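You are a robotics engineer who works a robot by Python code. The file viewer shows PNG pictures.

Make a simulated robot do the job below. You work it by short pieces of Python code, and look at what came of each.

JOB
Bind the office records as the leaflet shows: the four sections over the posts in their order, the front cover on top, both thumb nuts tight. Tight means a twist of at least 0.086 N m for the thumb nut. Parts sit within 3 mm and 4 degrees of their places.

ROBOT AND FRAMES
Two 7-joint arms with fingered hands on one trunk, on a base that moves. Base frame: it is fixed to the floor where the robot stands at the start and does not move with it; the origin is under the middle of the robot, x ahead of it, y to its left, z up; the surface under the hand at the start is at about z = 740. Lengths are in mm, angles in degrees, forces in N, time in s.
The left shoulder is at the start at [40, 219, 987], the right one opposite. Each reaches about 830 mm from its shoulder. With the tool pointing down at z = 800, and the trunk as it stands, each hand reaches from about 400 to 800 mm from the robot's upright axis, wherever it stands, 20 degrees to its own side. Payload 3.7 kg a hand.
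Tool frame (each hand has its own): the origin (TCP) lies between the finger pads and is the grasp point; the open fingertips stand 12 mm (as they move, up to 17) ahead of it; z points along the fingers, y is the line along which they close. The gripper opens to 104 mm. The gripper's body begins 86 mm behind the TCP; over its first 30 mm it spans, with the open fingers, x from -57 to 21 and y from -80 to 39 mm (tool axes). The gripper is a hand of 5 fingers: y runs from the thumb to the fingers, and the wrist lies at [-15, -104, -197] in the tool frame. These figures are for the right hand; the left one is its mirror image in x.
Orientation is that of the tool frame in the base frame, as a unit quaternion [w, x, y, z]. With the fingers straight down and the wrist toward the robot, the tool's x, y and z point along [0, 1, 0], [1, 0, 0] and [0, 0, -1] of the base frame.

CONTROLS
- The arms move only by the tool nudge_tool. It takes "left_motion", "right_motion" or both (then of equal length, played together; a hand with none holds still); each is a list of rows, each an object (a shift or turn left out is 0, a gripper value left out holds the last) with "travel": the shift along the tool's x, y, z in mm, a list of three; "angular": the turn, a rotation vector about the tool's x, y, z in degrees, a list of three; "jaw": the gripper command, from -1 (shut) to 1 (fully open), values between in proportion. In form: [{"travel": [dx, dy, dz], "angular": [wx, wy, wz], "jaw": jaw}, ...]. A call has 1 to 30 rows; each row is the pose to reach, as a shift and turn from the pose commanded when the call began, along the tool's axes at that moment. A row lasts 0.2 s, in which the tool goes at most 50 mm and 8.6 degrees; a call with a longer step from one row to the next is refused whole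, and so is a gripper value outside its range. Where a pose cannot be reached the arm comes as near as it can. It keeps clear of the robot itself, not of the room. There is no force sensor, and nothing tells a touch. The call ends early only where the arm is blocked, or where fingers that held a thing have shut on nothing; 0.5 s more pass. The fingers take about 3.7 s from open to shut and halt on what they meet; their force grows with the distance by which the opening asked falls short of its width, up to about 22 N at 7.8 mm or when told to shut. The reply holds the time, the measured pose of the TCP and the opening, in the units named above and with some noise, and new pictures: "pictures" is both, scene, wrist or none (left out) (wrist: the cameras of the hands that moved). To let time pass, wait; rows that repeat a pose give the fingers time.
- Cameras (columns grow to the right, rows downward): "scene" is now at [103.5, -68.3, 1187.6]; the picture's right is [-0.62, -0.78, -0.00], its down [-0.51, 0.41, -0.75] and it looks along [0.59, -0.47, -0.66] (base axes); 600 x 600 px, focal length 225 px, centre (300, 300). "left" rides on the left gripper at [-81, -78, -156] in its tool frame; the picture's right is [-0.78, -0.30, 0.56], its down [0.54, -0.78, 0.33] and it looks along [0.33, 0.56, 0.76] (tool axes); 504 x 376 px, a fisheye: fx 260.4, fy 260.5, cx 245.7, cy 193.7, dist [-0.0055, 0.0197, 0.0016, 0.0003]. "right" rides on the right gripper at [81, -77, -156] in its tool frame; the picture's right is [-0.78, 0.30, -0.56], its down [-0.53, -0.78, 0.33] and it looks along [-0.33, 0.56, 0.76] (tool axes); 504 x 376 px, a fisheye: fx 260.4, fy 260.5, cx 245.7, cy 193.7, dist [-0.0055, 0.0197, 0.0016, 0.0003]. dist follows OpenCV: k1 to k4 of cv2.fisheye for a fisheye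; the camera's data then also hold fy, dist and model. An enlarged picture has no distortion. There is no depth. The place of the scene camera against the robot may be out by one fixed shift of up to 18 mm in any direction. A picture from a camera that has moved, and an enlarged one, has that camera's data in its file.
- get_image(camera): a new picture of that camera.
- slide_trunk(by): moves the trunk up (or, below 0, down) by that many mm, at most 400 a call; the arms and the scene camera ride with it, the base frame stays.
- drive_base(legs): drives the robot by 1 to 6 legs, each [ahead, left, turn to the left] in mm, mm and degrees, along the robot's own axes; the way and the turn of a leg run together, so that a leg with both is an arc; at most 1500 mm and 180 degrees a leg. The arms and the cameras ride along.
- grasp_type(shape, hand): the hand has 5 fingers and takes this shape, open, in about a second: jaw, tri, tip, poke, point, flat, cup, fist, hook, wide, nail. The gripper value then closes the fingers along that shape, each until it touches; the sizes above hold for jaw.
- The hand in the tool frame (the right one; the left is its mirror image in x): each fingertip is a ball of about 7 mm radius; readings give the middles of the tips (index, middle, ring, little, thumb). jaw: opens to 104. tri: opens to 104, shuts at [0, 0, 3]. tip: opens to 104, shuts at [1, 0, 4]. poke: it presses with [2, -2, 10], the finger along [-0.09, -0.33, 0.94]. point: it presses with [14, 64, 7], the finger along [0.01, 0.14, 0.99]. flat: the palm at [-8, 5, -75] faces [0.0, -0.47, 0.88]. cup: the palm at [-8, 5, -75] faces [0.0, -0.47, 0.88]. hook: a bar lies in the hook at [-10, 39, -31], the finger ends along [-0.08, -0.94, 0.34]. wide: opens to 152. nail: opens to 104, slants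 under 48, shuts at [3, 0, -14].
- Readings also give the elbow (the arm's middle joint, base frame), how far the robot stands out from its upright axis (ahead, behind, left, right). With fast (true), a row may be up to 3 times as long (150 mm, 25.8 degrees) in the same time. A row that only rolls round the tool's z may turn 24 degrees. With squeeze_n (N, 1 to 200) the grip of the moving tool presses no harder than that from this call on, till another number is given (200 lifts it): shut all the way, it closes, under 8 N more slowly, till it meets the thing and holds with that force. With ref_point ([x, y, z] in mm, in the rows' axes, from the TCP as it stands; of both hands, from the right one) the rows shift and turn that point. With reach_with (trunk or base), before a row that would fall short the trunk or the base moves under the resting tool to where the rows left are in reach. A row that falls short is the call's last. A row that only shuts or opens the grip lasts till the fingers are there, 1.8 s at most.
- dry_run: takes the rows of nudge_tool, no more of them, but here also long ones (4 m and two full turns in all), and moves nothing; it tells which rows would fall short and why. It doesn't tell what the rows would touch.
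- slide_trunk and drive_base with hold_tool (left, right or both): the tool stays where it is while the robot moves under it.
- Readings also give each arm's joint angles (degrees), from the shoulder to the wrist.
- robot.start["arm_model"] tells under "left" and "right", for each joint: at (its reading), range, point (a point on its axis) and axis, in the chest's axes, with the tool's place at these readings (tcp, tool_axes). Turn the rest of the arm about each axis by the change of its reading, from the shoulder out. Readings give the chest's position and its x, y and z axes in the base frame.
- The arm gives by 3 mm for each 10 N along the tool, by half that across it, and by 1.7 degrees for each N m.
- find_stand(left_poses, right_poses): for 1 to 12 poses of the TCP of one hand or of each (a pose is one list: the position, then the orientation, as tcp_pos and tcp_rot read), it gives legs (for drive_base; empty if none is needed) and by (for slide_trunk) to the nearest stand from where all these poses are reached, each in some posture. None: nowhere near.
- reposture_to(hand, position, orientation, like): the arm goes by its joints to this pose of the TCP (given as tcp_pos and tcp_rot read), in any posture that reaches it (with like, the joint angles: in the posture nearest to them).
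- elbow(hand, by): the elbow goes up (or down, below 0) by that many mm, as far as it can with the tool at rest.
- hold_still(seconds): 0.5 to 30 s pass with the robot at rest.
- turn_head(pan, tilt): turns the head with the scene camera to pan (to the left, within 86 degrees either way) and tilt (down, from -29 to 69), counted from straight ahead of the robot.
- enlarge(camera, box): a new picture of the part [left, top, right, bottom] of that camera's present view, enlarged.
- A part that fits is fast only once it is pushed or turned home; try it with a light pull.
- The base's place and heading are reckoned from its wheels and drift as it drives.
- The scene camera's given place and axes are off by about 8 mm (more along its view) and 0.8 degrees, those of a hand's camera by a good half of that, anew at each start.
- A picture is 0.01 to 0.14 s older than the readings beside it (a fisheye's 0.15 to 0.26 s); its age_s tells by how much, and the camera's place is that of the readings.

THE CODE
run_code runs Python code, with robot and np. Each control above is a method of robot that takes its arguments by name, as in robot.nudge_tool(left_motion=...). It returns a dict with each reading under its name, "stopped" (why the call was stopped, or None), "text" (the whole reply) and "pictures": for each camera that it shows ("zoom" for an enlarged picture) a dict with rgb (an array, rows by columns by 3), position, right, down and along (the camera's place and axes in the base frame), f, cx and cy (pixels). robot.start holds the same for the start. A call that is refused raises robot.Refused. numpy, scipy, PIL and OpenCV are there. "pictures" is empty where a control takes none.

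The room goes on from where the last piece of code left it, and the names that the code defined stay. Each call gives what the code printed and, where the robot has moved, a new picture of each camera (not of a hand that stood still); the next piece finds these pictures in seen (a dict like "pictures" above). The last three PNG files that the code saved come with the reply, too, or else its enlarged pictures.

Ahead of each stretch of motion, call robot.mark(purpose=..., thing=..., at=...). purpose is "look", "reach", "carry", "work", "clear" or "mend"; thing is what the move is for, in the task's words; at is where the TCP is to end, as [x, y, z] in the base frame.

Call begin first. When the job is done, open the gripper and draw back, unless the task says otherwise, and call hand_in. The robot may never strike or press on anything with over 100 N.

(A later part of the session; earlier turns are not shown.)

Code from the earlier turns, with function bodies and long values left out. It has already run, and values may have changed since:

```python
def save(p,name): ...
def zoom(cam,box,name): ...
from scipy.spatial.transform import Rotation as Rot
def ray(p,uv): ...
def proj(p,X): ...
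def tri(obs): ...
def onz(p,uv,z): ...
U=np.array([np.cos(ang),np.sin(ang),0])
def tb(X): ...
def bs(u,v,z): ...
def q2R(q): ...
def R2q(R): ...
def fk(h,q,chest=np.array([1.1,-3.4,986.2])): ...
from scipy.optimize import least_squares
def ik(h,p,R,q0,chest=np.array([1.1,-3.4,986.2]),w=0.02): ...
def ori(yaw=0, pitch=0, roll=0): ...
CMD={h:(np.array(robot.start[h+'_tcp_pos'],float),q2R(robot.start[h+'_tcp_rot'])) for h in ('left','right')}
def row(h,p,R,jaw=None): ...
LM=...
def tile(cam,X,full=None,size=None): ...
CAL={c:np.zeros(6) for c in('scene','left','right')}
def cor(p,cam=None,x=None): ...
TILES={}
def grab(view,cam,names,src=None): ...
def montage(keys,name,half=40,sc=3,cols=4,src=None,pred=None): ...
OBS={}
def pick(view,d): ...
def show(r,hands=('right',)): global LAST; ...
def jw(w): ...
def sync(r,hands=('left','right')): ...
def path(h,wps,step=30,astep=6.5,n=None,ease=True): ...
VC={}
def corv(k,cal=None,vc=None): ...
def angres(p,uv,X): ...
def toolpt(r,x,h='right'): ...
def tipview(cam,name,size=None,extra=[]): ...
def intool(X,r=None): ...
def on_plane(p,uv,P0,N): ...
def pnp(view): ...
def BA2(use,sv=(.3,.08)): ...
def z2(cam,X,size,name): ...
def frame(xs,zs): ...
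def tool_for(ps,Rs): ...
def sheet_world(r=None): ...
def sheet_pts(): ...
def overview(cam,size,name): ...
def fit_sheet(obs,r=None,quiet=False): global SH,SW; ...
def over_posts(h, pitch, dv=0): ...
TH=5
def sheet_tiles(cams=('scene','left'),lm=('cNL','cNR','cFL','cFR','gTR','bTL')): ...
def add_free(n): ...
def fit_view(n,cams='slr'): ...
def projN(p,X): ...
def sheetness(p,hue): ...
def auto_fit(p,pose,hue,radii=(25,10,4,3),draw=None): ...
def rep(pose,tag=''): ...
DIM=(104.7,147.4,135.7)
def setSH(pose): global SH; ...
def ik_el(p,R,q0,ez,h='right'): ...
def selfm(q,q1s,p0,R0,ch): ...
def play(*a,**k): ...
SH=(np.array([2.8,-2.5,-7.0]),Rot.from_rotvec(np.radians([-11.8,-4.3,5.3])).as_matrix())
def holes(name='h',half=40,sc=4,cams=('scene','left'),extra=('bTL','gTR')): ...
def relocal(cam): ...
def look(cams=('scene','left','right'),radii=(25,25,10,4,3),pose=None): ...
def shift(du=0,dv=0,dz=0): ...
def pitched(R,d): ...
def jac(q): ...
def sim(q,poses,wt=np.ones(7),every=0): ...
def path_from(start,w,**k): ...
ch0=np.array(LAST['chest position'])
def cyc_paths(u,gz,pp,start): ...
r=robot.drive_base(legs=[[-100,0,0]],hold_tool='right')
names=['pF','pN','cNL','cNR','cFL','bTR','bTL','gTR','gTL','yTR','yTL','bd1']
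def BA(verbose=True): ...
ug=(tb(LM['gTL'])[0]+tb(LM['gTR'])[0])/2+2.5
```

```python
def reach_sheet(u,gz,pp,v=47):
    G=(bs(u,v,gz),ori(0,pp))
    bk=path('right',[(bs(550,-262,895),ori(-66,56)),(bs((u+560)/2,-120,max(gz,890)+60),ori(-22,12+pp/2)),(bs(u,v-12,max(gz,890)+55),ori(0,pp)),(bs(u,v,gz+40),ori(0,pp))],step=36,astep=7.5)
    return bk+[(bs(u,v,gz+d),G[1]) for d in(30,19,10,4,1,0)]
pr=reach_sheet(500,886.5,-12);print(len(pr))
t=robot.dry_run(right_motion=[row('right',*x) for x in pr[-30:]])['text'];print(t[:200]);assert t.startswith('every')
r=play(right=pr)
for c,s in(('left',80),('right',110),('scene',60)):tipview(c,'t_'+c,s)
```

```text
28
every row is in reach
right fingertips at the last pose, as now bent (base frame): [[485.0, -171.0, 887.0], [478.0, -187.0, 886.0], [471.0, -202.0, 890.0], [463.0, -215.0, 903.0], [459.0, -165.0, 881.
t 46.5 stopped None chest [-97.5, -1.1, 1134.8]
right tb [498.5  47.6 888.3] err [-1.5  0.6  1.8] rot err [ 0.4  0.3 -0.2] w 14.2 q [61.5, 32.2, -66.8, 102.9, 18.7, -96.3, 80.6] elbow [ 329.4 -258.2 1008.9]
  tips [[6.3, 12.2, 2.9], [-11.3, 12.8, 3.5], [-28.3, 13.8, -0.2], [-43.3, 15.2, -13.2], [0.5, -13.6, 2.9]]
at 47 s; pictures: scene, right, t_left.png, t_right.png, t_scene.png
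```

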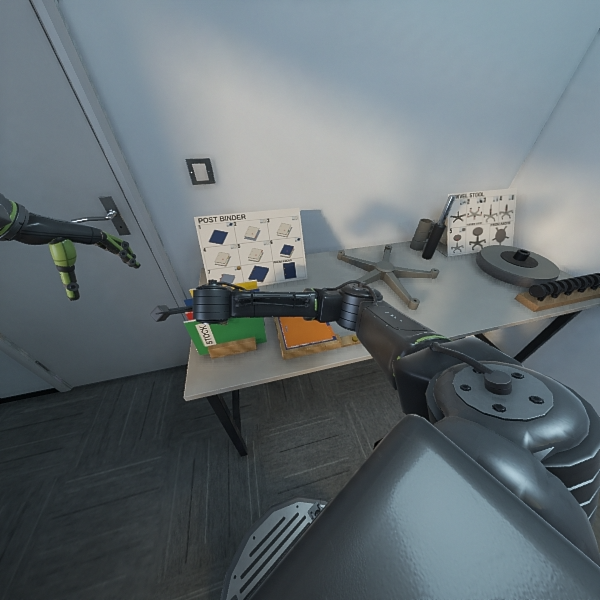

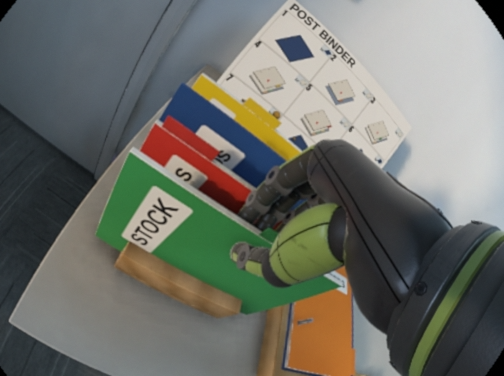

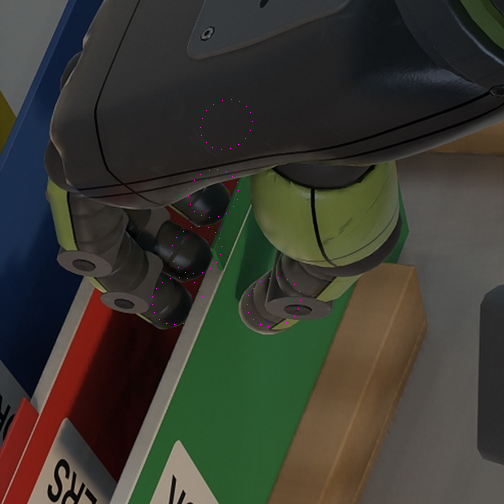

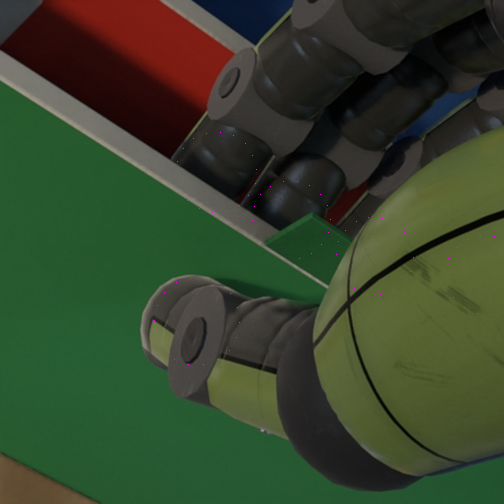

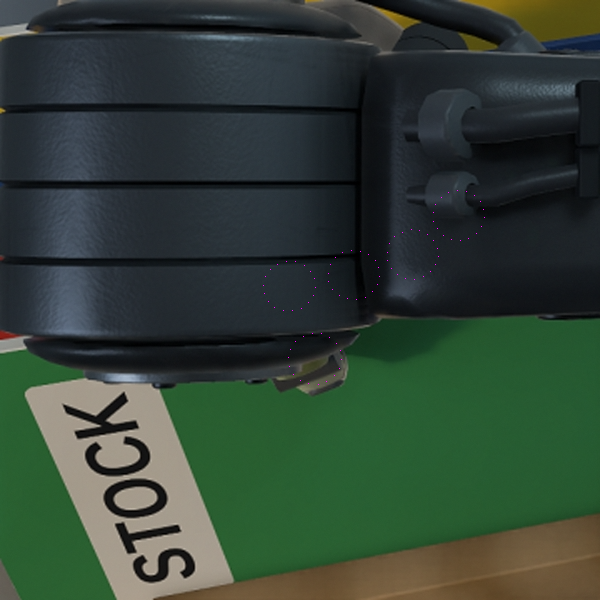

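```python
g=shift(1.3,0,-3.5)
r=play(right=[g,g],jaw=[jw(12),-1])
robot.mark(purpose='carry',thing='green section',at=[float(x) for x in bs(543,-250,815)])
r=play(right=path('right',[shift(0,0,56)],step=14))
HUE=135
pose0=(bs(498,47.3,894.1+56),ori());setSH(pose0)
P=look(('right','left'),radii=(40,25,25,10,4,3))
```

```text
t 48.3 stopped None chest [-97.8, -1.3, 1134.8]
right tb [498.6  47.5 883.3] err [-2.7  0.5  0.3] rot err [ 0.6  0.2 -0.3] w 0.1 q [61.1, 32.3, -66.9, 102.5, 18.7, -95.6, 80.4] elbow [ 328.8 -260.3 1007.5]
  tips [[8.7, 6.3, 2.9], [-9.4, 6.2, 3.9], [-27.2, 7.6, 0.6], [-42.0, 8.1, -12.1], [0.8, -7.9, 2.8]]
t 50.4 stopped None chest [-97.7, -1.4, 1136.1]
right tb [498.9  46.9 938.5] err [-2.4 -0.1 -0.5] rot err [ 0.4  0.1 -0.2] w 0.7 q [66.4, 32.1, -63.8, 104.3, 23.2, -101.0, 77.5] elbow [ 337.4 -253.1 1035. ]
  tips [[8.7, 6.3, 2.9], [-9.8, 6.4, 3.4], [-27.0, 5.8, -1.6], [-42.1, 6.2, -13.4], [0.8, -7.9, 2.8]]
right [24, 22, 24, 17] 0.23 in tool [ -0.5  -1.3 -10.4] [ 6.3 -0.4  3.2] | edge [497.8  46.5 948.9] hF-pF [-64.3 211.1  13.6] hN-pN [ 11.2 131.2  13.6] vs flat [-75.  -64.2 -71. ]
left([ 12.  -13.2] 0.04) [18, 14, 14, 14] 0.25 in tool [  0.7  -0.8 -10. ] [ 5.9 -0.4  3.2] | edge [498.4  47.7 948.7] hF-pF [-62.8 212.4  13.6] hN-pN [ 12.8 132.5  13.5] vs flat [-75.2 -64.  -71.3]
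at 50 s; pictures: scene, right, v_right.png, v_left.png
```

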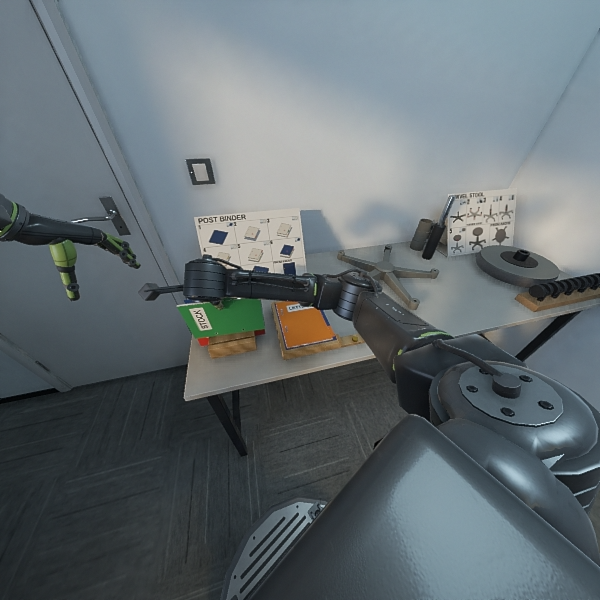

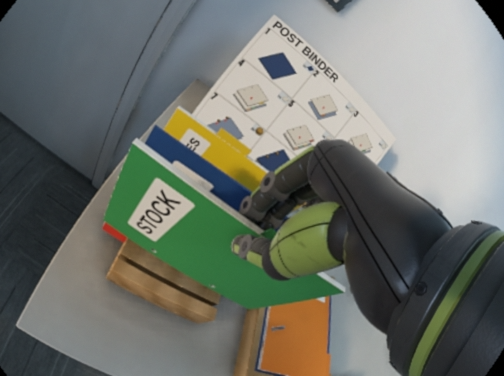

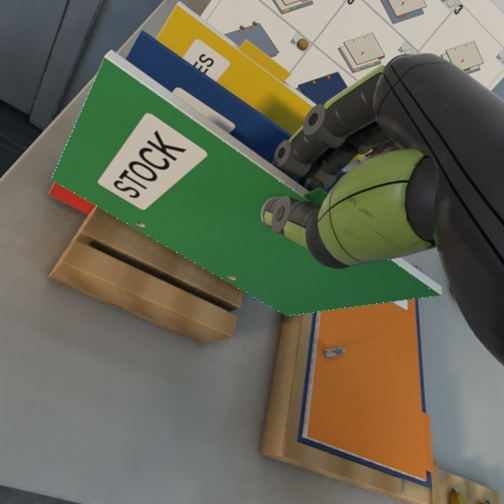

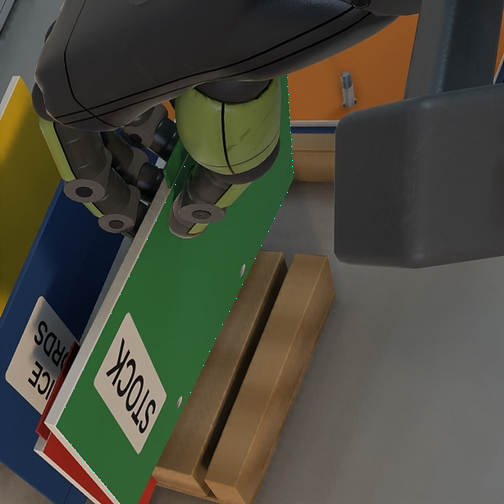

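```python
def carry(pose,sag=-8,h=26):
    global SH
    setSH(pose);u=tb(pose[0])[0];top=800+DIM[1]
    w=[tool_for(bs(u,10,top+13),ori()),tool_for(bs(u,-185,top+22),ori())]
    rv=np.degrees(Rot.from_matrix(SH[1]).as_rotvec());o=SH[0]
    SH=(o,Rot.from_rotvec(np.radians([(rv[0]+2*sag)/3,rv[1],rv[2]])).as_matrix());w.append(tool_for(bs((u+550)/2,-112-DIM[1],top-8),ori(-48,42)))
    SH=(o,Rot.from_rotvec(np.radians([sag,rv[1],rv[2]])).as_matrix());w.append(tool_for(*over_posts(h,80)))
    pr=path('right',w,n=29,astep=6.7);pr+=[pr[-1]];print(len(pr))
    t=robot.dry_run(right_motion=[row('right',*x) for x in pr[-30:]])['text'];print(t[:100]);assert t.startswith('every')
    return play(right=pr)
r=carry(P['right']);P=look(radii=(40,25,25,10,4,3))
```

```text
32
every row is in reach
right fingertips at the last pose, as now bent (base frame): [[393.0, -457.0, 
t 57.8 stopped None chest [-99.1, -3.3, 1135.7]
right tb [ 543.1 -250.1  851.8] err [-0.3 -2.2 -1.7] rot err [ 0.2 -0.2  0.4] w 0.1 q [26.6, 65.6, -26.3, 56.9, 122.4, -78.4, 83.1] elbow [ 234.6 -448.9 1018.9]
  tips [[9.2, 4.2, 3.1], [-10.8, 4.4, 3.0], [-27.0, 5.8, -1.6], [-42.0, 7.5, -13.5], [1.4, -9.9, 2.8]]
scene([0.2 0.7] 0.95) [24, 24, 24, 17] 0.22 in tool [  0.4  -5.6 -12.5] [-10.    0.3  -1.3] | edge [ 543.5 -260.3  859.5] hF-pF [ 3.8 -3.2 29.1] hN-pN [ 4.  -2.9 22.8] vs flat [-12.    0.7  -4.6]
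left([1.1 0.6] 0.91) [24, 22, 24, 16] 0.23 in tool [  1.2  -5.5 -12.7] [-10.1   0.1  -1.7] | edge [ 544.2 -260.4  859.5] hF-pF [ 4.2 -3.3 29. ] hN-pN [ 4.4 -3.2 22.2] vs flat [-12.1   0.5  -4.9]
right [22, 3, 3, 8] 0.27 in tool [ -0.2  -5.4 -13. ] [-9.7  0.3 -1.5] | edge [ 542.9 -260.7  859.3] hF-pF [ 3.  -3.5 29.6] hN-pN [ 3.3 -3.2 23.1] vs flat [-11.7   0.6  -4.7]
at 58 s; pictures: scene, right, v_scene.png, v_left.png, v_right.png
```

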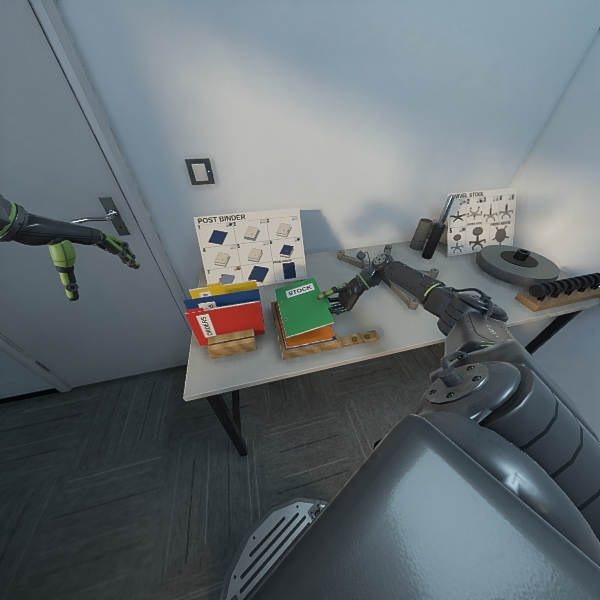

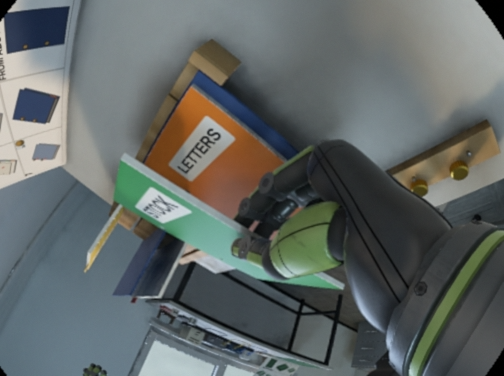

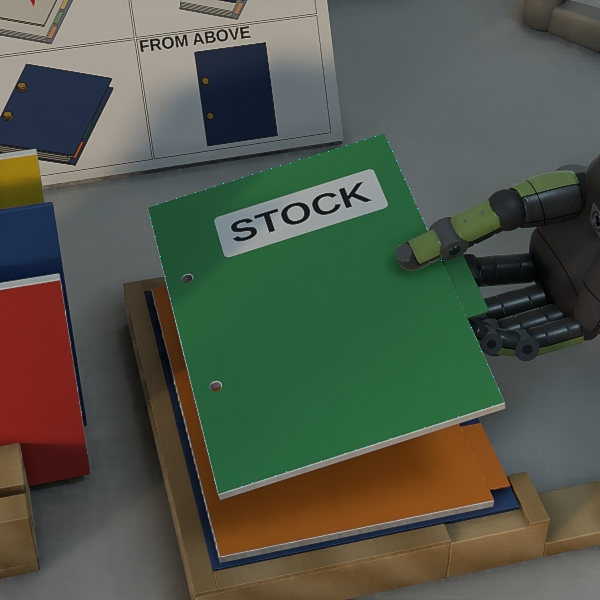

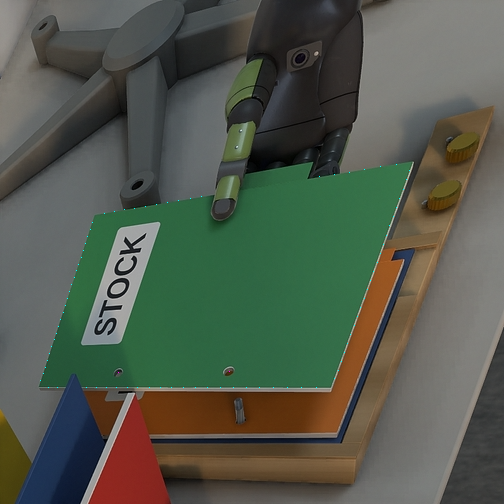

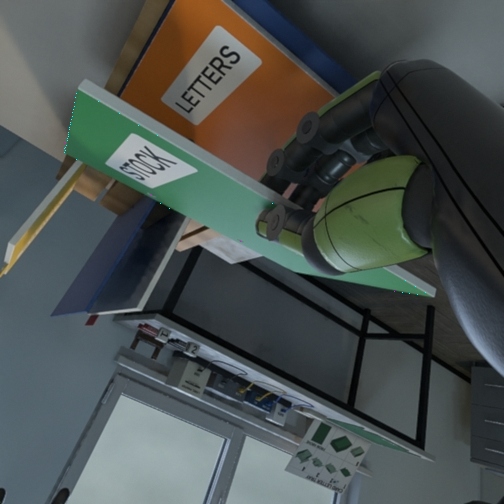

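```python
def avg(P,keys=('scene','left')):
    return np.mean([P[k][0] for k in keys],0),Rot.from_matrix([P[k][1] for k in keys]).mean().as_matrix()
setSH(avg(P))
pr=path('right',[tool_for(*over_posts(7,80)),tool_for(*over_posts(-5,80))],step=6,astep=2);pr+=[pr[-1]]
r=play(right=pr);P=look(('scene','left'));holes(half=36,extra=('bTR',))
```

```text
t 60.2 stopped None chest [-99.3, -3.6, 1135.7]
right tb [ 541.4 -246.   819.2] err [-0.5 -0.4  0.5] rot err [ 0.1 -0.3 -0.1] w 0.1 q [30.0, 59.9, -28.1, 47.3, 120.6, -82.9, 80.4] elbow [ 242.9 -427.4 1001.6]
  tips [[9.2, 4.2, 3.1], [-9.5, 4.5, 4.0], [-26.9, 5.1, -0.8], [-42.0, 7.5, -13.5], [1.4, -9.9, 2.8]]
scene([-0.4  0.9] 0.93) [24, 24, 24, 16] 0.21 in tool [  0.2  -6.5 -11.8] [-10.8   0.2  -1.3] | edge [ 542.3 -257.5  825.1] hF-pF [-0.7  0.4 -6.1] hN-pN [-0.8  0.3 -5.7] vs flat [-10.8  -0.1   0.3]
left([1.7 0.2] 0.94) [16, 17, 24, 16] 0.23 in tool [  0.7  -5.4 -11.5] [-10.4   0.   -1.4] | edge [ 542.7 -257.2  824.1] hF-pF [-0.6  1.  -6. ] hN-pN [-0.6  0.8 -5.7] vs flat [-10.3  -0.2   0.2]
at 60 s; pictures: scene, right, v_scene.png, v_left.png, h.png
```

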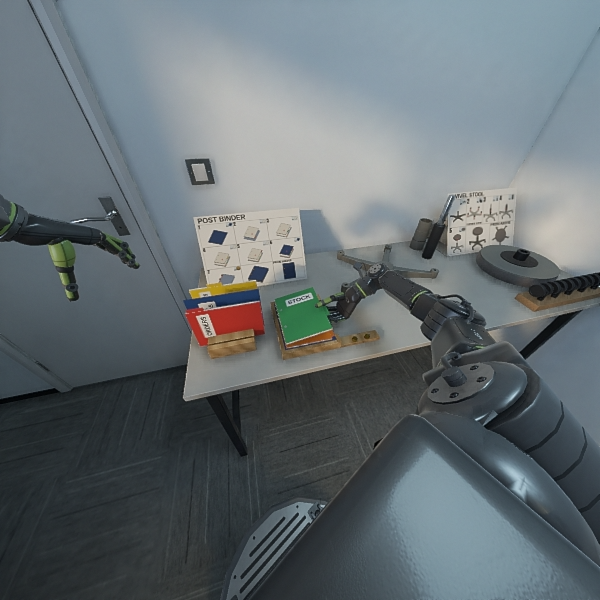

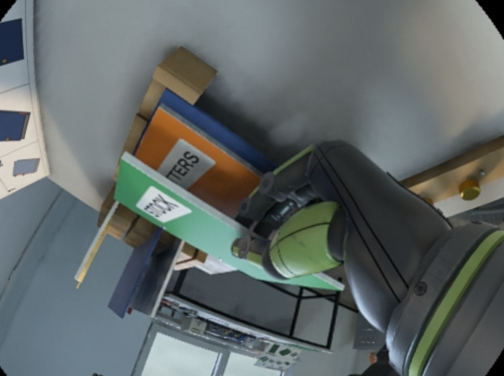

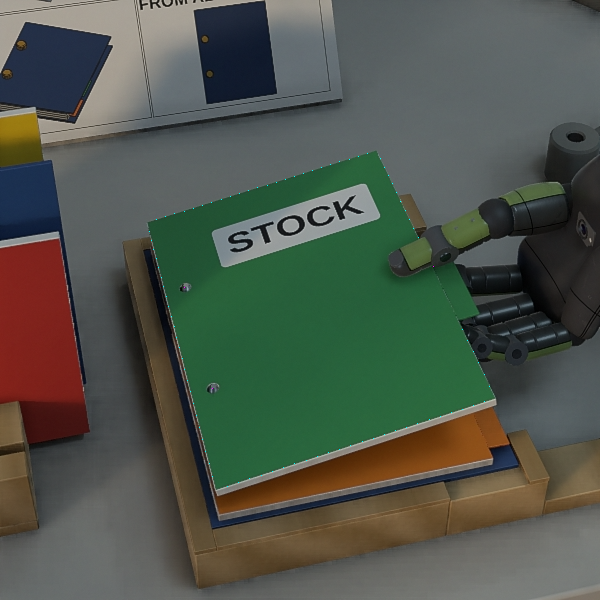

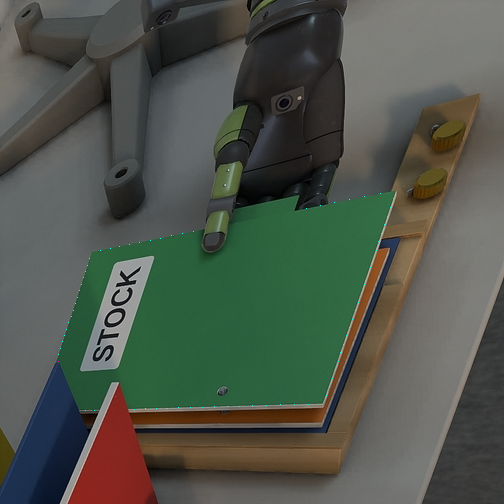

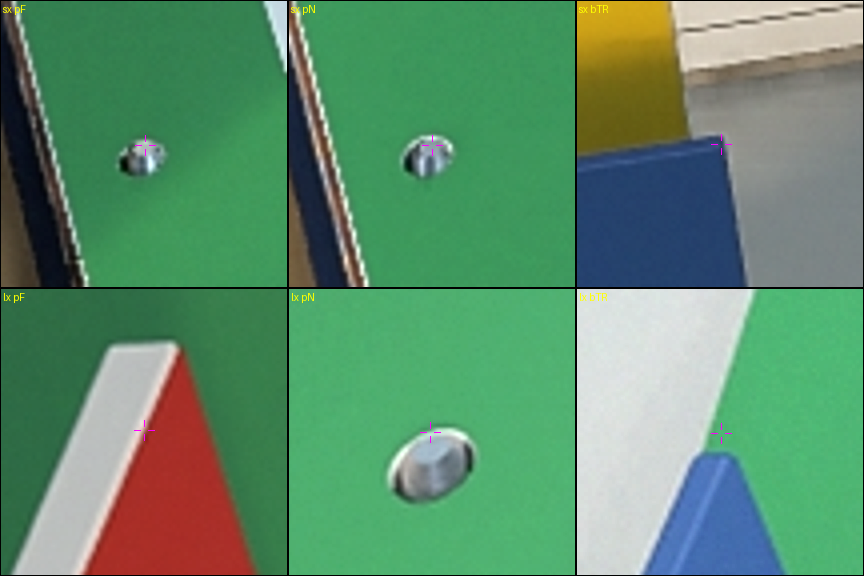

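```python
def lower_release(z_end,dpitch,thing,du=0,dv=1.3,out=45):
    p,R=CMD['right'];dz=z_end-p[2]
    r=play(right=path('right',[(p+bs(du,dv,dz),pitched(R,dpitch))],step=3,astep=1.8))
    return r
def release(thing,up=2,out=48):
    robot.mark(purpose='clear',thing=thing,at=[float(x) for x in shift(0,-out,up+3)[0]])
    pr=[shift(0,0,up*.4),shift(0,-.3,up*.8),shift(0,-1,up),shift(0,-4,up),shift(0,-10,up),shift(0,-17,up-.5),shift(0,-26,up-1),shift(0,-37,up-1),shift(0,-out,up+1)]
    return play(right=pr,jaw=jw(12))
r=lower_release(812.5,-6,'green section',du=.5,dv=1.0);P=look(('scene',))
o=np.array([0,TH,0]);dep=[(P['scene'][0]+P['scene'][1]@(sheet_pts()[a]+o)-LM[b])[2] for a,b in(('hF','pF'),('hN','pN'))]
assert max(dep)<-12
r=release('green section',up=3,out=54)
P=look(('scene','left'),pose=over_posts(-25,90))
```

```text
t 61.3 stopped None chest [-99.8, -3.7, 1136.2]
right tb [ 541.2 -246.8  814.5] err [-1.2 -2.1  2. ] rot err [ 0.4 -0.1  0.4] w 0.1 q [30.3, 61.6, -30.0, 51.6, 116.9, -80.3, 84.8] elbow [ 241.4 -430.4 1005.8]
  tips [[9.2, 4.2, 3.1], [-9.5, 4.5, 4.0], [-27.3, 6.8, -1.5], [-42.0, 7.5, -13.5], [0.5, -9.2, 3.4]]
scene([-1.6  0.6] 0.94) [24, 24, 24, 15] 0.24 in tool [  0.4  -4.8 -14.4] [-2.4  0.  -1.1] | edge [ 543.  -258.5  818.8] hF-pF [-0.2  0.6 -6.9] hN-pN [-0.2  0.5 -6.2] vs flat [-8.3 -0.1  0.4]
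Traceback (most recent call last):
  File "code54", line 11, in <module>
    assert max(dep)<-12
           ^^^^^^^^^^^^
AssertionError
at 61 s; pictures: scene, right, v_scene.png
```

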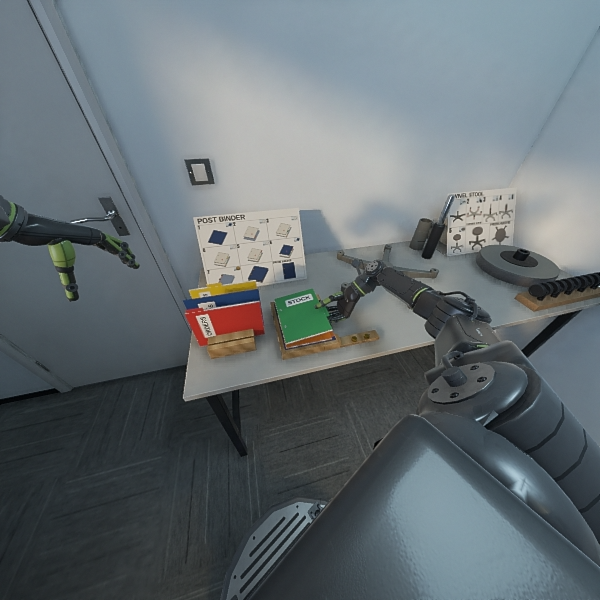

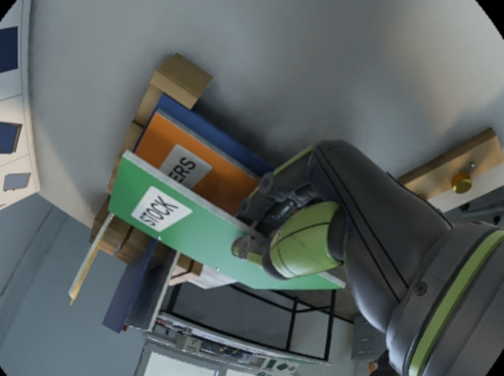

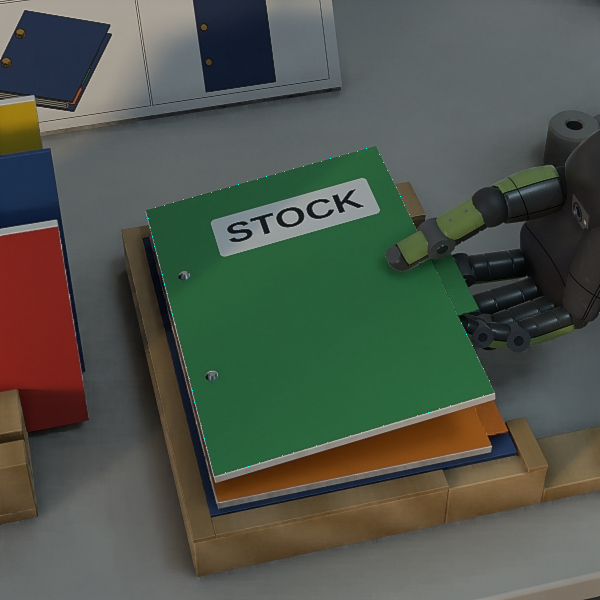

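```python
pr=[shift(0,-1.2,0),shift(0,-2,.5),shift(0,-1.8,1.5),shift(0,-1.2,2.5),shift(0,-1,3)]
r=play(right=pr,jaw=[-1,-1,jw(12),jw(12),jw(12)]);P=look(('scene','left'),pose=P['scene'],radii=(40,25,25,10,4,3))
```

```text
t 62.8 stopped None chest [-99.7, -3.4, 1138.0]
right tb [ 542.9 -245.4  818. ] err [0.5 0.2 2.5] rot err [-0.1 -0.1  0.3] w 10.9 q [30.7, 62.1, -30.1, 52.5, 116.5, -80.3, 85.8] elbow [ 243.4 -432.9 1009.2]
  tips [[6.4, 14.5, 4.1], [-10.9, 13.4, 4.4], [-27.8, 14.3, -0.5], [-43.0, 14.4, -12.4], [-0.1, -15.6, 2.7]]
scene([0.5 0.3] 0.92) [24, 24, 24, 15] 0.20 in tool [  1.   -1.7 -10.4] [-8.6  0.2 -1.5] | edge [ 543.5 -255.8  818.3] hF-pF [  0.6  -0.2 -21.5] hN-pN [  0.6  -0.2 -21.3] vs flat [-14.6  -0.1   0.1]
left([ 0.9 -0.8] 0.93) [16, 16, 24, 16] 0.21 in tool [  1.1  -2.5 -10.1] [-8.9  0.1 -1.5] | edge [ 543.5 -255.5  819. ] hF-pF [  0.5  -0.  -21.4] hN-pN [  0.5  -0.2 -21.3] vs flat [-14.8  -0.1   0. ]
at 63 s; pictures: scene, right, v_scene.png, v_left.png
```

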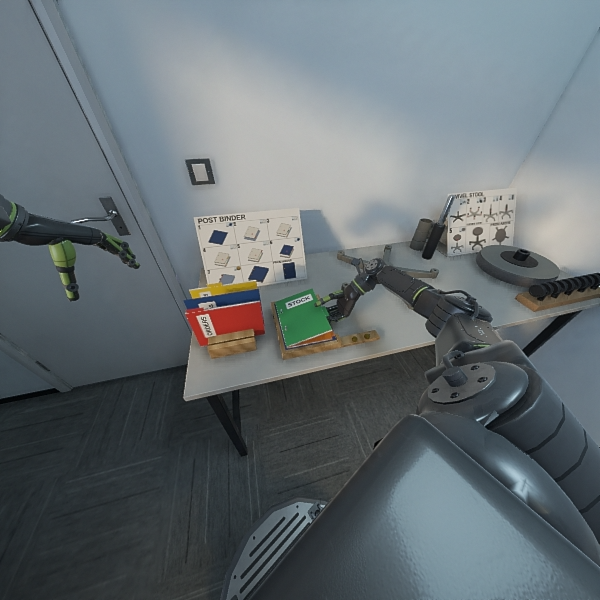

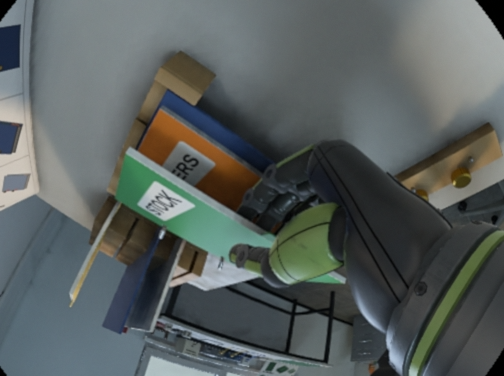

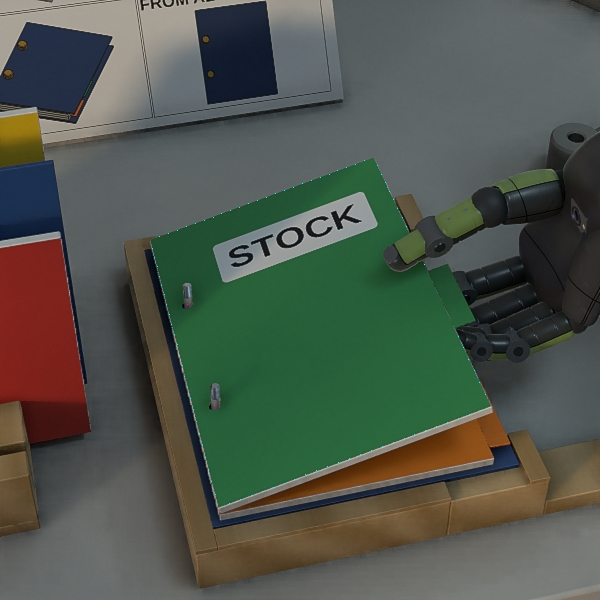

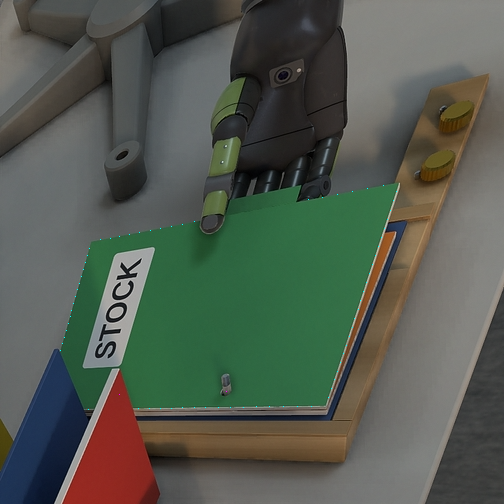

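```python
robot.mark(purpose='clear',thing='green section',at=[float(x) for x in shift(0,-55,6)[0]])
pr=[shift(0,-2,2),shift(0,-7,3),shift(0,-14,3),shift(0,-21,2),shift(0,-28,0),shift(0,-36,-2),shift(0,-45,-1),shift(0,-55,6)]
r=play(right=pr);P=look(('scene',),pose=over_posts(-25,90))
```

```text
t 64.8 stopped None chest [-99.6, -3.7, 1138.0]
right tb [ 540.8 -300.2  821.8] err [-1.6  0.5  0.3] rot err [0.  0.  0.5] w 10.5 q [33.6, 62.6, -29.4, 41.0, 115.9, -87.9, 77.8] elbow [ 250.4 -432.4 1018.3]
  tips [[6.4, 14.5, 4.1], [-10.9, 13.4, 4.4], [-27.8, 14.3, -0.5], [-42.9, 15.7, -12.1], [-0.1, -14.1, 2.5]]
scene([-0.1  0.5] 0.95) [24, 24, 24, 18] 0.23 in tool [ 2.4 35.9 43.7] [ 5.9  0.  -1.5] | edge [ 543.7 -260.9  781.2] hF-pF [  1.    0.3 -24.6] hN-pN [  0.9   0.3 -24.5] vs flat [-0. -0.  0.]
at 65 s; pictures: scene, right, v_scene.png
```

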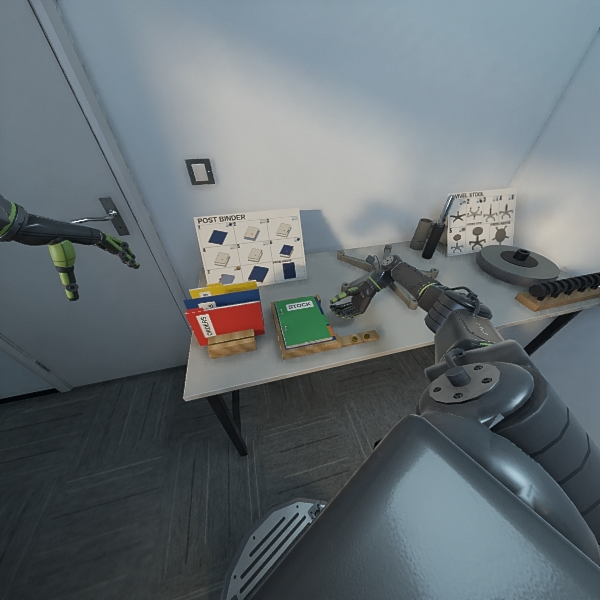

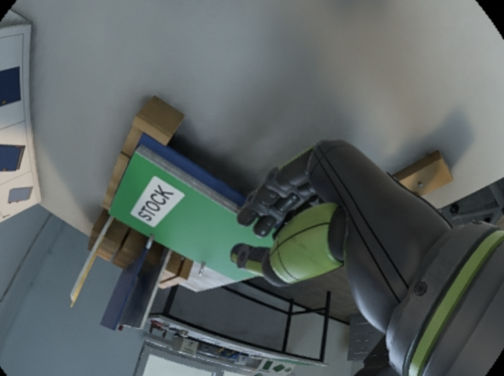

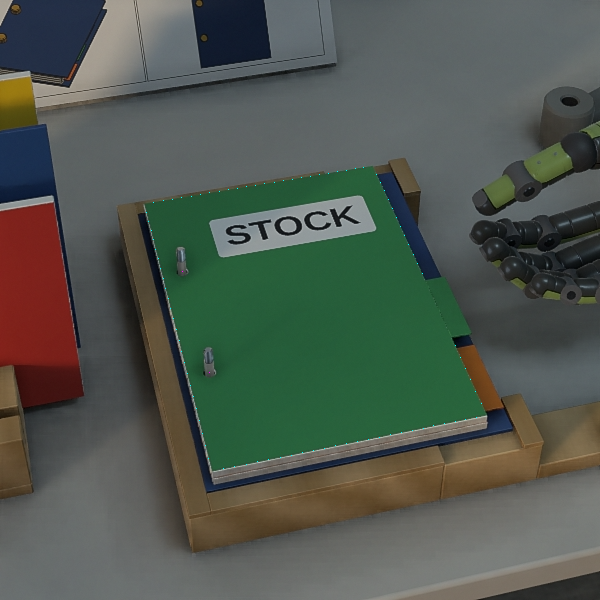

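```python
robot.mark(purpose='reach',thing='yellow section',at=[float(x) for x in bs(645,47,877)])
pr=reach_sheet(645.3,877,-12);print(len(pr))
t=robot.dry_run(right_motion=[row('right',*x) for x in pr[-30:]])['text'];print(t[:200]);assert t.startswith('every')
r=play(right=pr,jaw=jw(18))
for c,s in(('left',80),('right',110)):tipview(c,'t_'+c,s)
```

```text
28
every row is in reach
right fingertips at the last pose, as now bent (base frame): [[618.0, -233.0, 876.0], [610.0, -248.0, 876.0], [602.0, -264.0, 880.0], [596.0, -277.0, 892.0], [590.0, -227.0, 871.
t 71.2 stopped None chest [-96.2, -1.9, 1136.6]
right tb [642.8  46.1 878. ] err [-2.5 -0.9  1. ] rot err [0.3 0.2 0. ] w 14.7 q [71.2, 26.9, -71.9, 66.7, 26.2, -70.4, 69.8] elbow [ 343.3 -220.1 1049.5]
  tips [[5.8, 15.0, 4.2], [-11.2, 15.3, 4.3], [-27.7, 17.0, 0.2], [-43.2, 18.8, -11.5], [-1.4, -17.2, 3.1]]
at 71 s; pictures: scene, right, t_left.png, t_right.png
```

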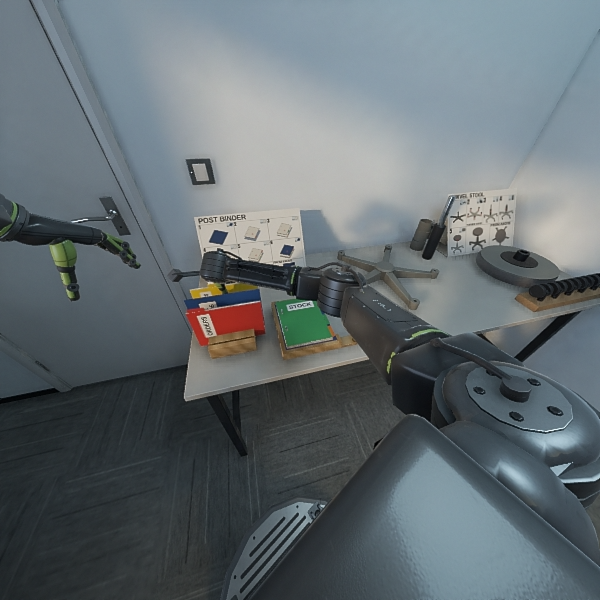

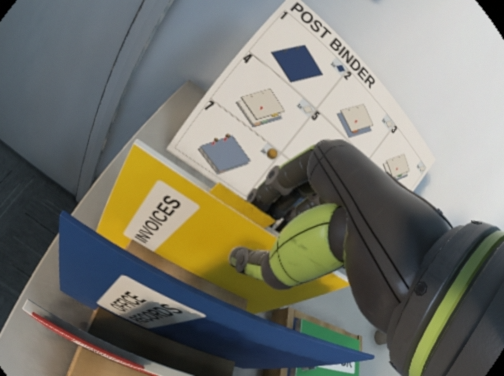

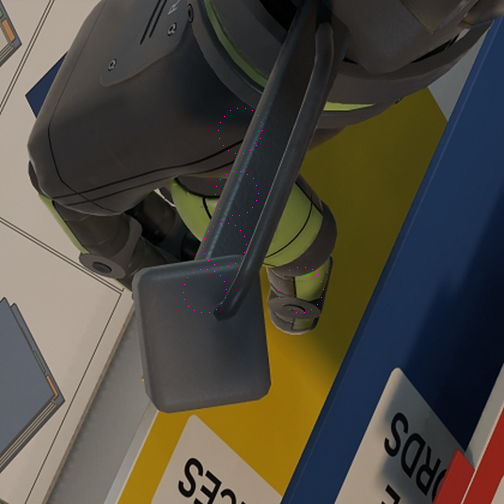

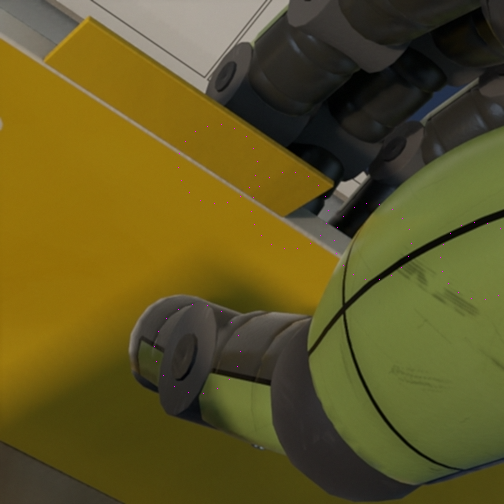

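```python
g=shift(1.2,.5,-1)
r=play(right=[g,g],jaw=[jw(12),-1])
robot.mark(purpose='carry',thing='yellow section',at=[float(x) for x in bs(543,-240,825)])
r=play(right=path('right',[shift(0,0,56)],step=14))
HUE=48
pose0=(bs(641.6,47.3,894.1+56),ori(0,-5));setSH(pose0)
P=look(('right','left'),radii=(40,25,25,10,4,3))
```

```text
t 72.9 stopped None chest [-96.7, -1.9, 1136.6]
right tb [645.8  45.9 876.2] err [-0.7 -1.6  0.2] rot err [ 0.4  0.1 -0.1] w 0.0 q [71.3, 26.6, -71.9, 65.9, 26.4, -70.0, 69.3] elbow [ 343.1 -219.5 1050.6]
  tips [[10.9, 4.9, 4.0], [-10.9, 5.6, 3.2], [-27.7, 5.8, 0.8], [-41.9, 7.6, -12.1], [1.1, -8.6, 2.4]]
t 74.4 stopped None chest [-96.3, -1.5, 1136.2]
right tb [644.7  47.4 933.3] err [-1.8 -0.1  1.3] rot err [ 0.1  0.1 -0.1] w 0.0 q [76.8, 27.8, -71.3, 68.7, 30.3, -75.1, 66.5] elbow [ 349.8 -219.4 1077.6]
  tips [[4.3, 6.1, 5.2], [-10.5, 5.4, 2.5], [-26.6, 1.8, -0.3], [-42.7, 6.5, -13.0], [-0.1, -8.0, 2.7]]
right [24, 24, 24, 19] 0.26 in tool [ -0.1   0.2 -17.9] [ 6.8 -3.4 10.6] | edge [643.   47.4 949.5] hF-pF [ 84.3 204.6  12.9] hN-pN [149.  126.1  15.5] vs flat [-79.5 -60.3 -63.7]
left([ 2.3 -0.3] 0.79) [18, 15, 19, 14] 0.25 in tool [ -0.2  -1.4 -19. ] [ 6.6 -3.8 11.6] | edge [641.2  47.3 950.3] hF-pF [ 83.6 203.5  13.6] hN-pN [146.8 125.4  16.5] vs flat [-80.3 -59.6 -62.9]
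at 74 s; pictures: scene, right, v_right.png, v_left.png
```

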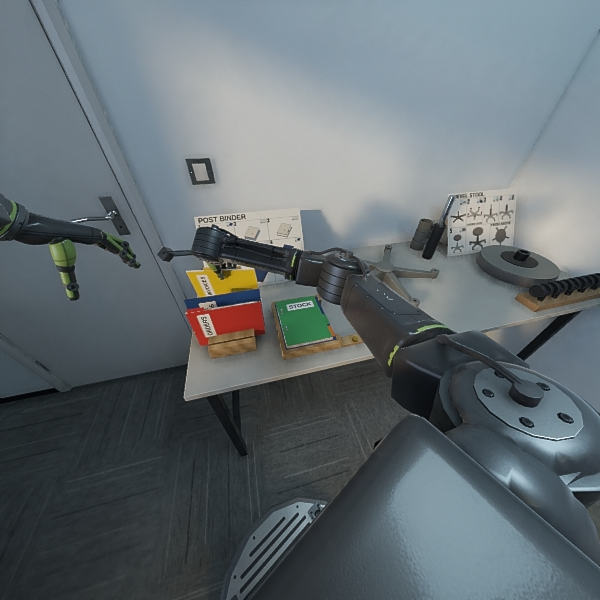

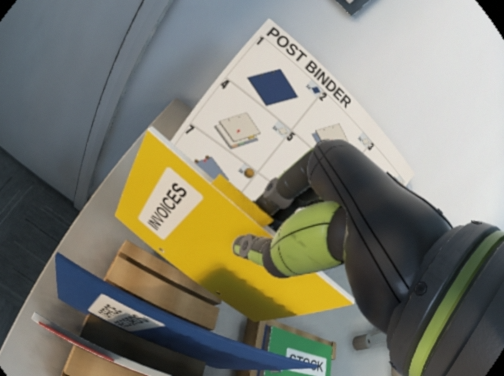

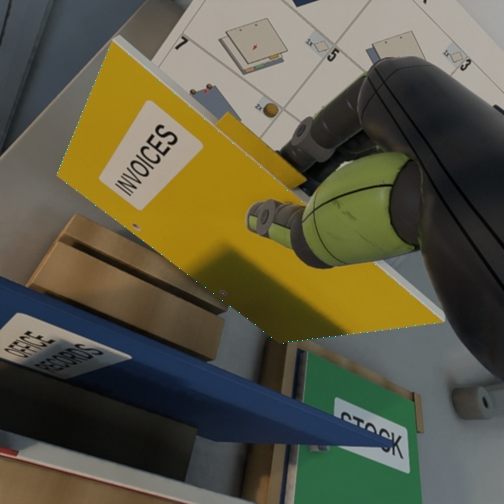

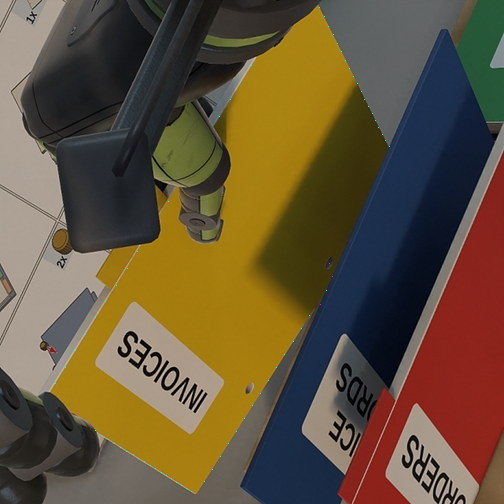

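```python
p,R=CMD['right']
pose=(p+R@[0,-2,-18.5],R@Rot.from_rotvec(np.radians([6.5,-1.5,5])).as_matrix())
r=carry(pose,sag=-9,h=24);P=look(radii=(40,25,25,10,4,3))
```

```text
32
every row is in reach
right fingertips at the last pose, as now bent (base frame): [[394.0, -447.0, 
t 82.4 stopped None chest [-98.1, -3.6, 1136.0]
right tb [ 542.3 -240.8  850.4] err [-1.  -1.  -0.5] rot err [ 0.  -0.3  0.2] w 0.0 q [28.2, 68.9, -35.7, 60.1, 130.8, -71.4, 80.3] elbow [ 229.9 -458.5 1037. ]
  tips [[5.6, 4.5, 4.8], [-11.0, 6.2, 3.4], [-28.0, 4.5, 0.2], [-42.7, 6.5, -13.0], [-0.9, -9.3, 3.9]]
scene([-0.   0.1] 0.98) [24, 24, 24, 17] 0.20 in tool [ -1.1  -5.  -19.5] [-6.9 -0.8 -0.6] | edge [ 541.5 -259.2  856.1] hF-pF [ 1.3 -0.1 35.8] hN-pN [ 1.6  0.2 28. ] vs flat [-7.9  0.6 -5.6]
left([0.6 0.6] 0.89) [24, 23, 24, 17] 0.22 in tool [ -1.1  -4.8 -19.6] [-6.1 -1.1  0.2] | edge [ 541.5 -259.3  855.9] hF-pF [ 0.2  0.3 36.7] hN-pN [ 0.4  0.2 30.1] vs flat [-7.1  0.2 -4.8]
right [24, 12, 19, 17] 0.26 in tool [ -2.1  -4.2 -19.7] [-4.7 -1.3  1.3] | edge [ 540.6 -259.4  855.2] hF-pF [-1.7  0.8 38.5] hN-pN [-1.6  0.5 33.3] vs flat [-5.8 -0.1 -3.8]
at 82 s; pictures: scene, right, v_scene.png, v_left.png, v_right.png
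```

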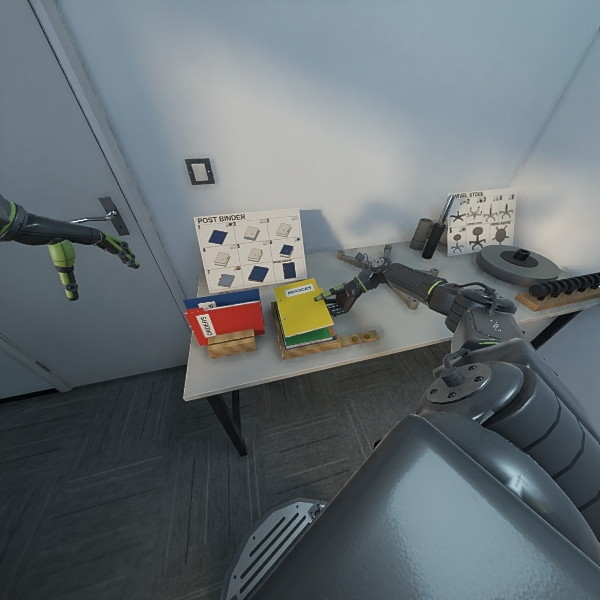

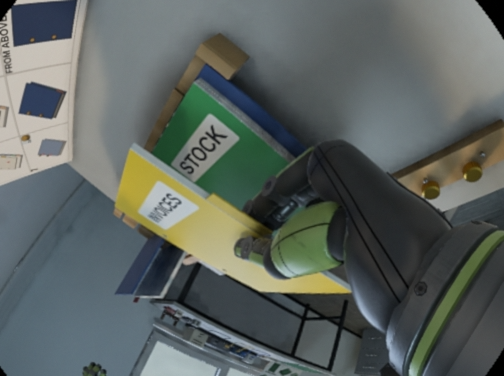

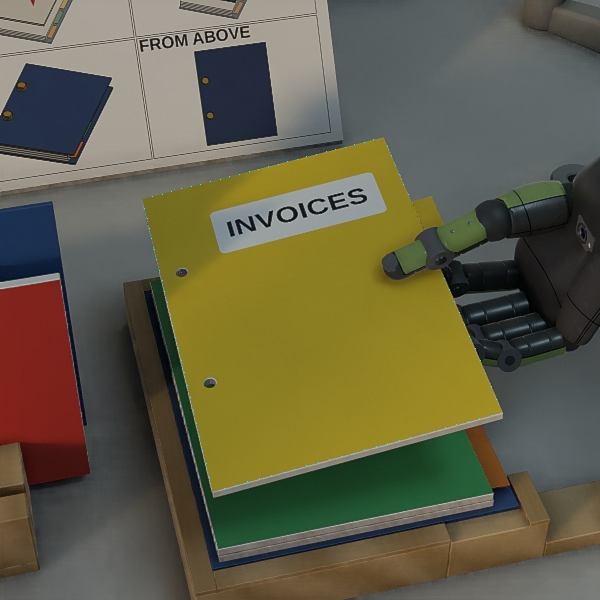

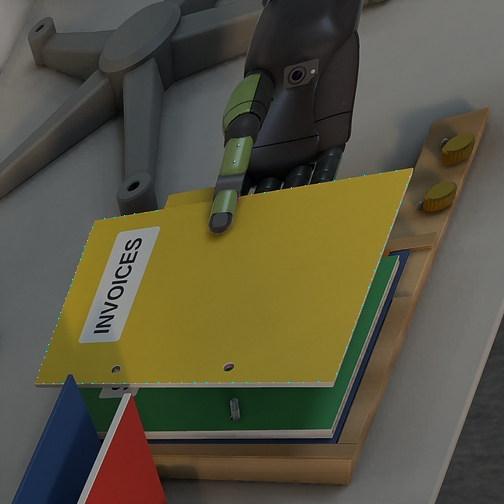

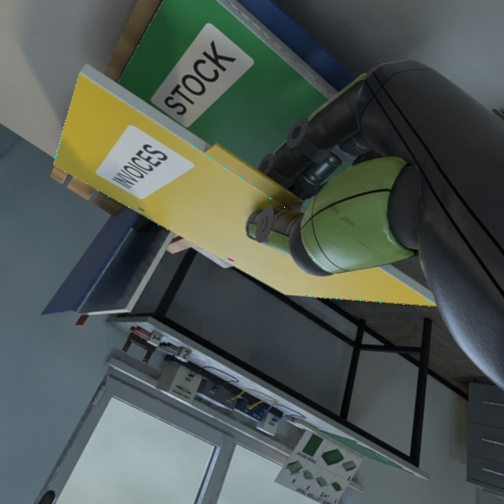

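```python
SH=(np.array([-1.2,-3.8,-19.5]),Rot.from_rotvec(np.radians([-6.5,-1.9,2.5])).as_matrix())
w=[tool_for(*over_posts(8,78.5)),tool_for(*over_posts(-5,78.5,-.3))];print(tb(w[1][0]))
pr=path('right',w,step=6,astep=2);pr+=[pr[-1]]
r=play(right=pr);P=look();holes(half=36,extra=('bTR',))
```

```text
[ 544.8 -238.7  822.3]
t 84.3 stopped None chest [-98.6, -4.3, 1136.5]
right tb [ 544.  -238.3  823.4] err [-0.8  0.5  1.1] rot err [ 0.  -0.1  0.3] w 0.0 q [30.3, 66.8, -38.1, 58.1, 125.9, -71.1, 83.1] elbow [ 236.2 -445.7 1027.6]
  tips [[5.7, 5.3, 4.6], [-11.2, 5.8, 3.6], [-26.9, 4.8, -0.2], [-42.7, 6.5, -13.0], [-0.9, -9.3, 3.9]]
scene([ 0.3 -0.3] 0.94) [24, 24, 24, 17] 0.18 in tool [  0.2  -6.1 -19.3] [-5.3 -3.6  2.7] | edge [ 544.1 -257.4  830. ] hF-pF [-2.8  1.8 -0.3] hN-pN [-2.8 -0.6  0.4] vs flat [-10.3  -1.8   0.2]
left([0.7 0. ] 0.96) [17, 17, 24, 17] 0.21 in tool [  0.   -7.1 -19. ] [-5.1 -4.   1.5] | edge [ 543.9 -257.1  831. ] hF-pF [-3.8  2.6  1.9] hN-pN [-3.7 -0.5  0.9] vs flat [-10.2  -2.2  -1. ]
right [24, 13, 23, 18] 0.30 in tool [ -0.9  -7.1 -18.7] [-5.3 -4.3  2. ] | edge [ 543.  -256.7  830.9] hF-pF [-5.4  3.   1. ] hN-pN [-5.3 -0.4  0.8] vs flat [-10.3  -2.4  -0.5]
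at 84 s; pictures: scene, right, v_left.png, v_right.png, h.png
```

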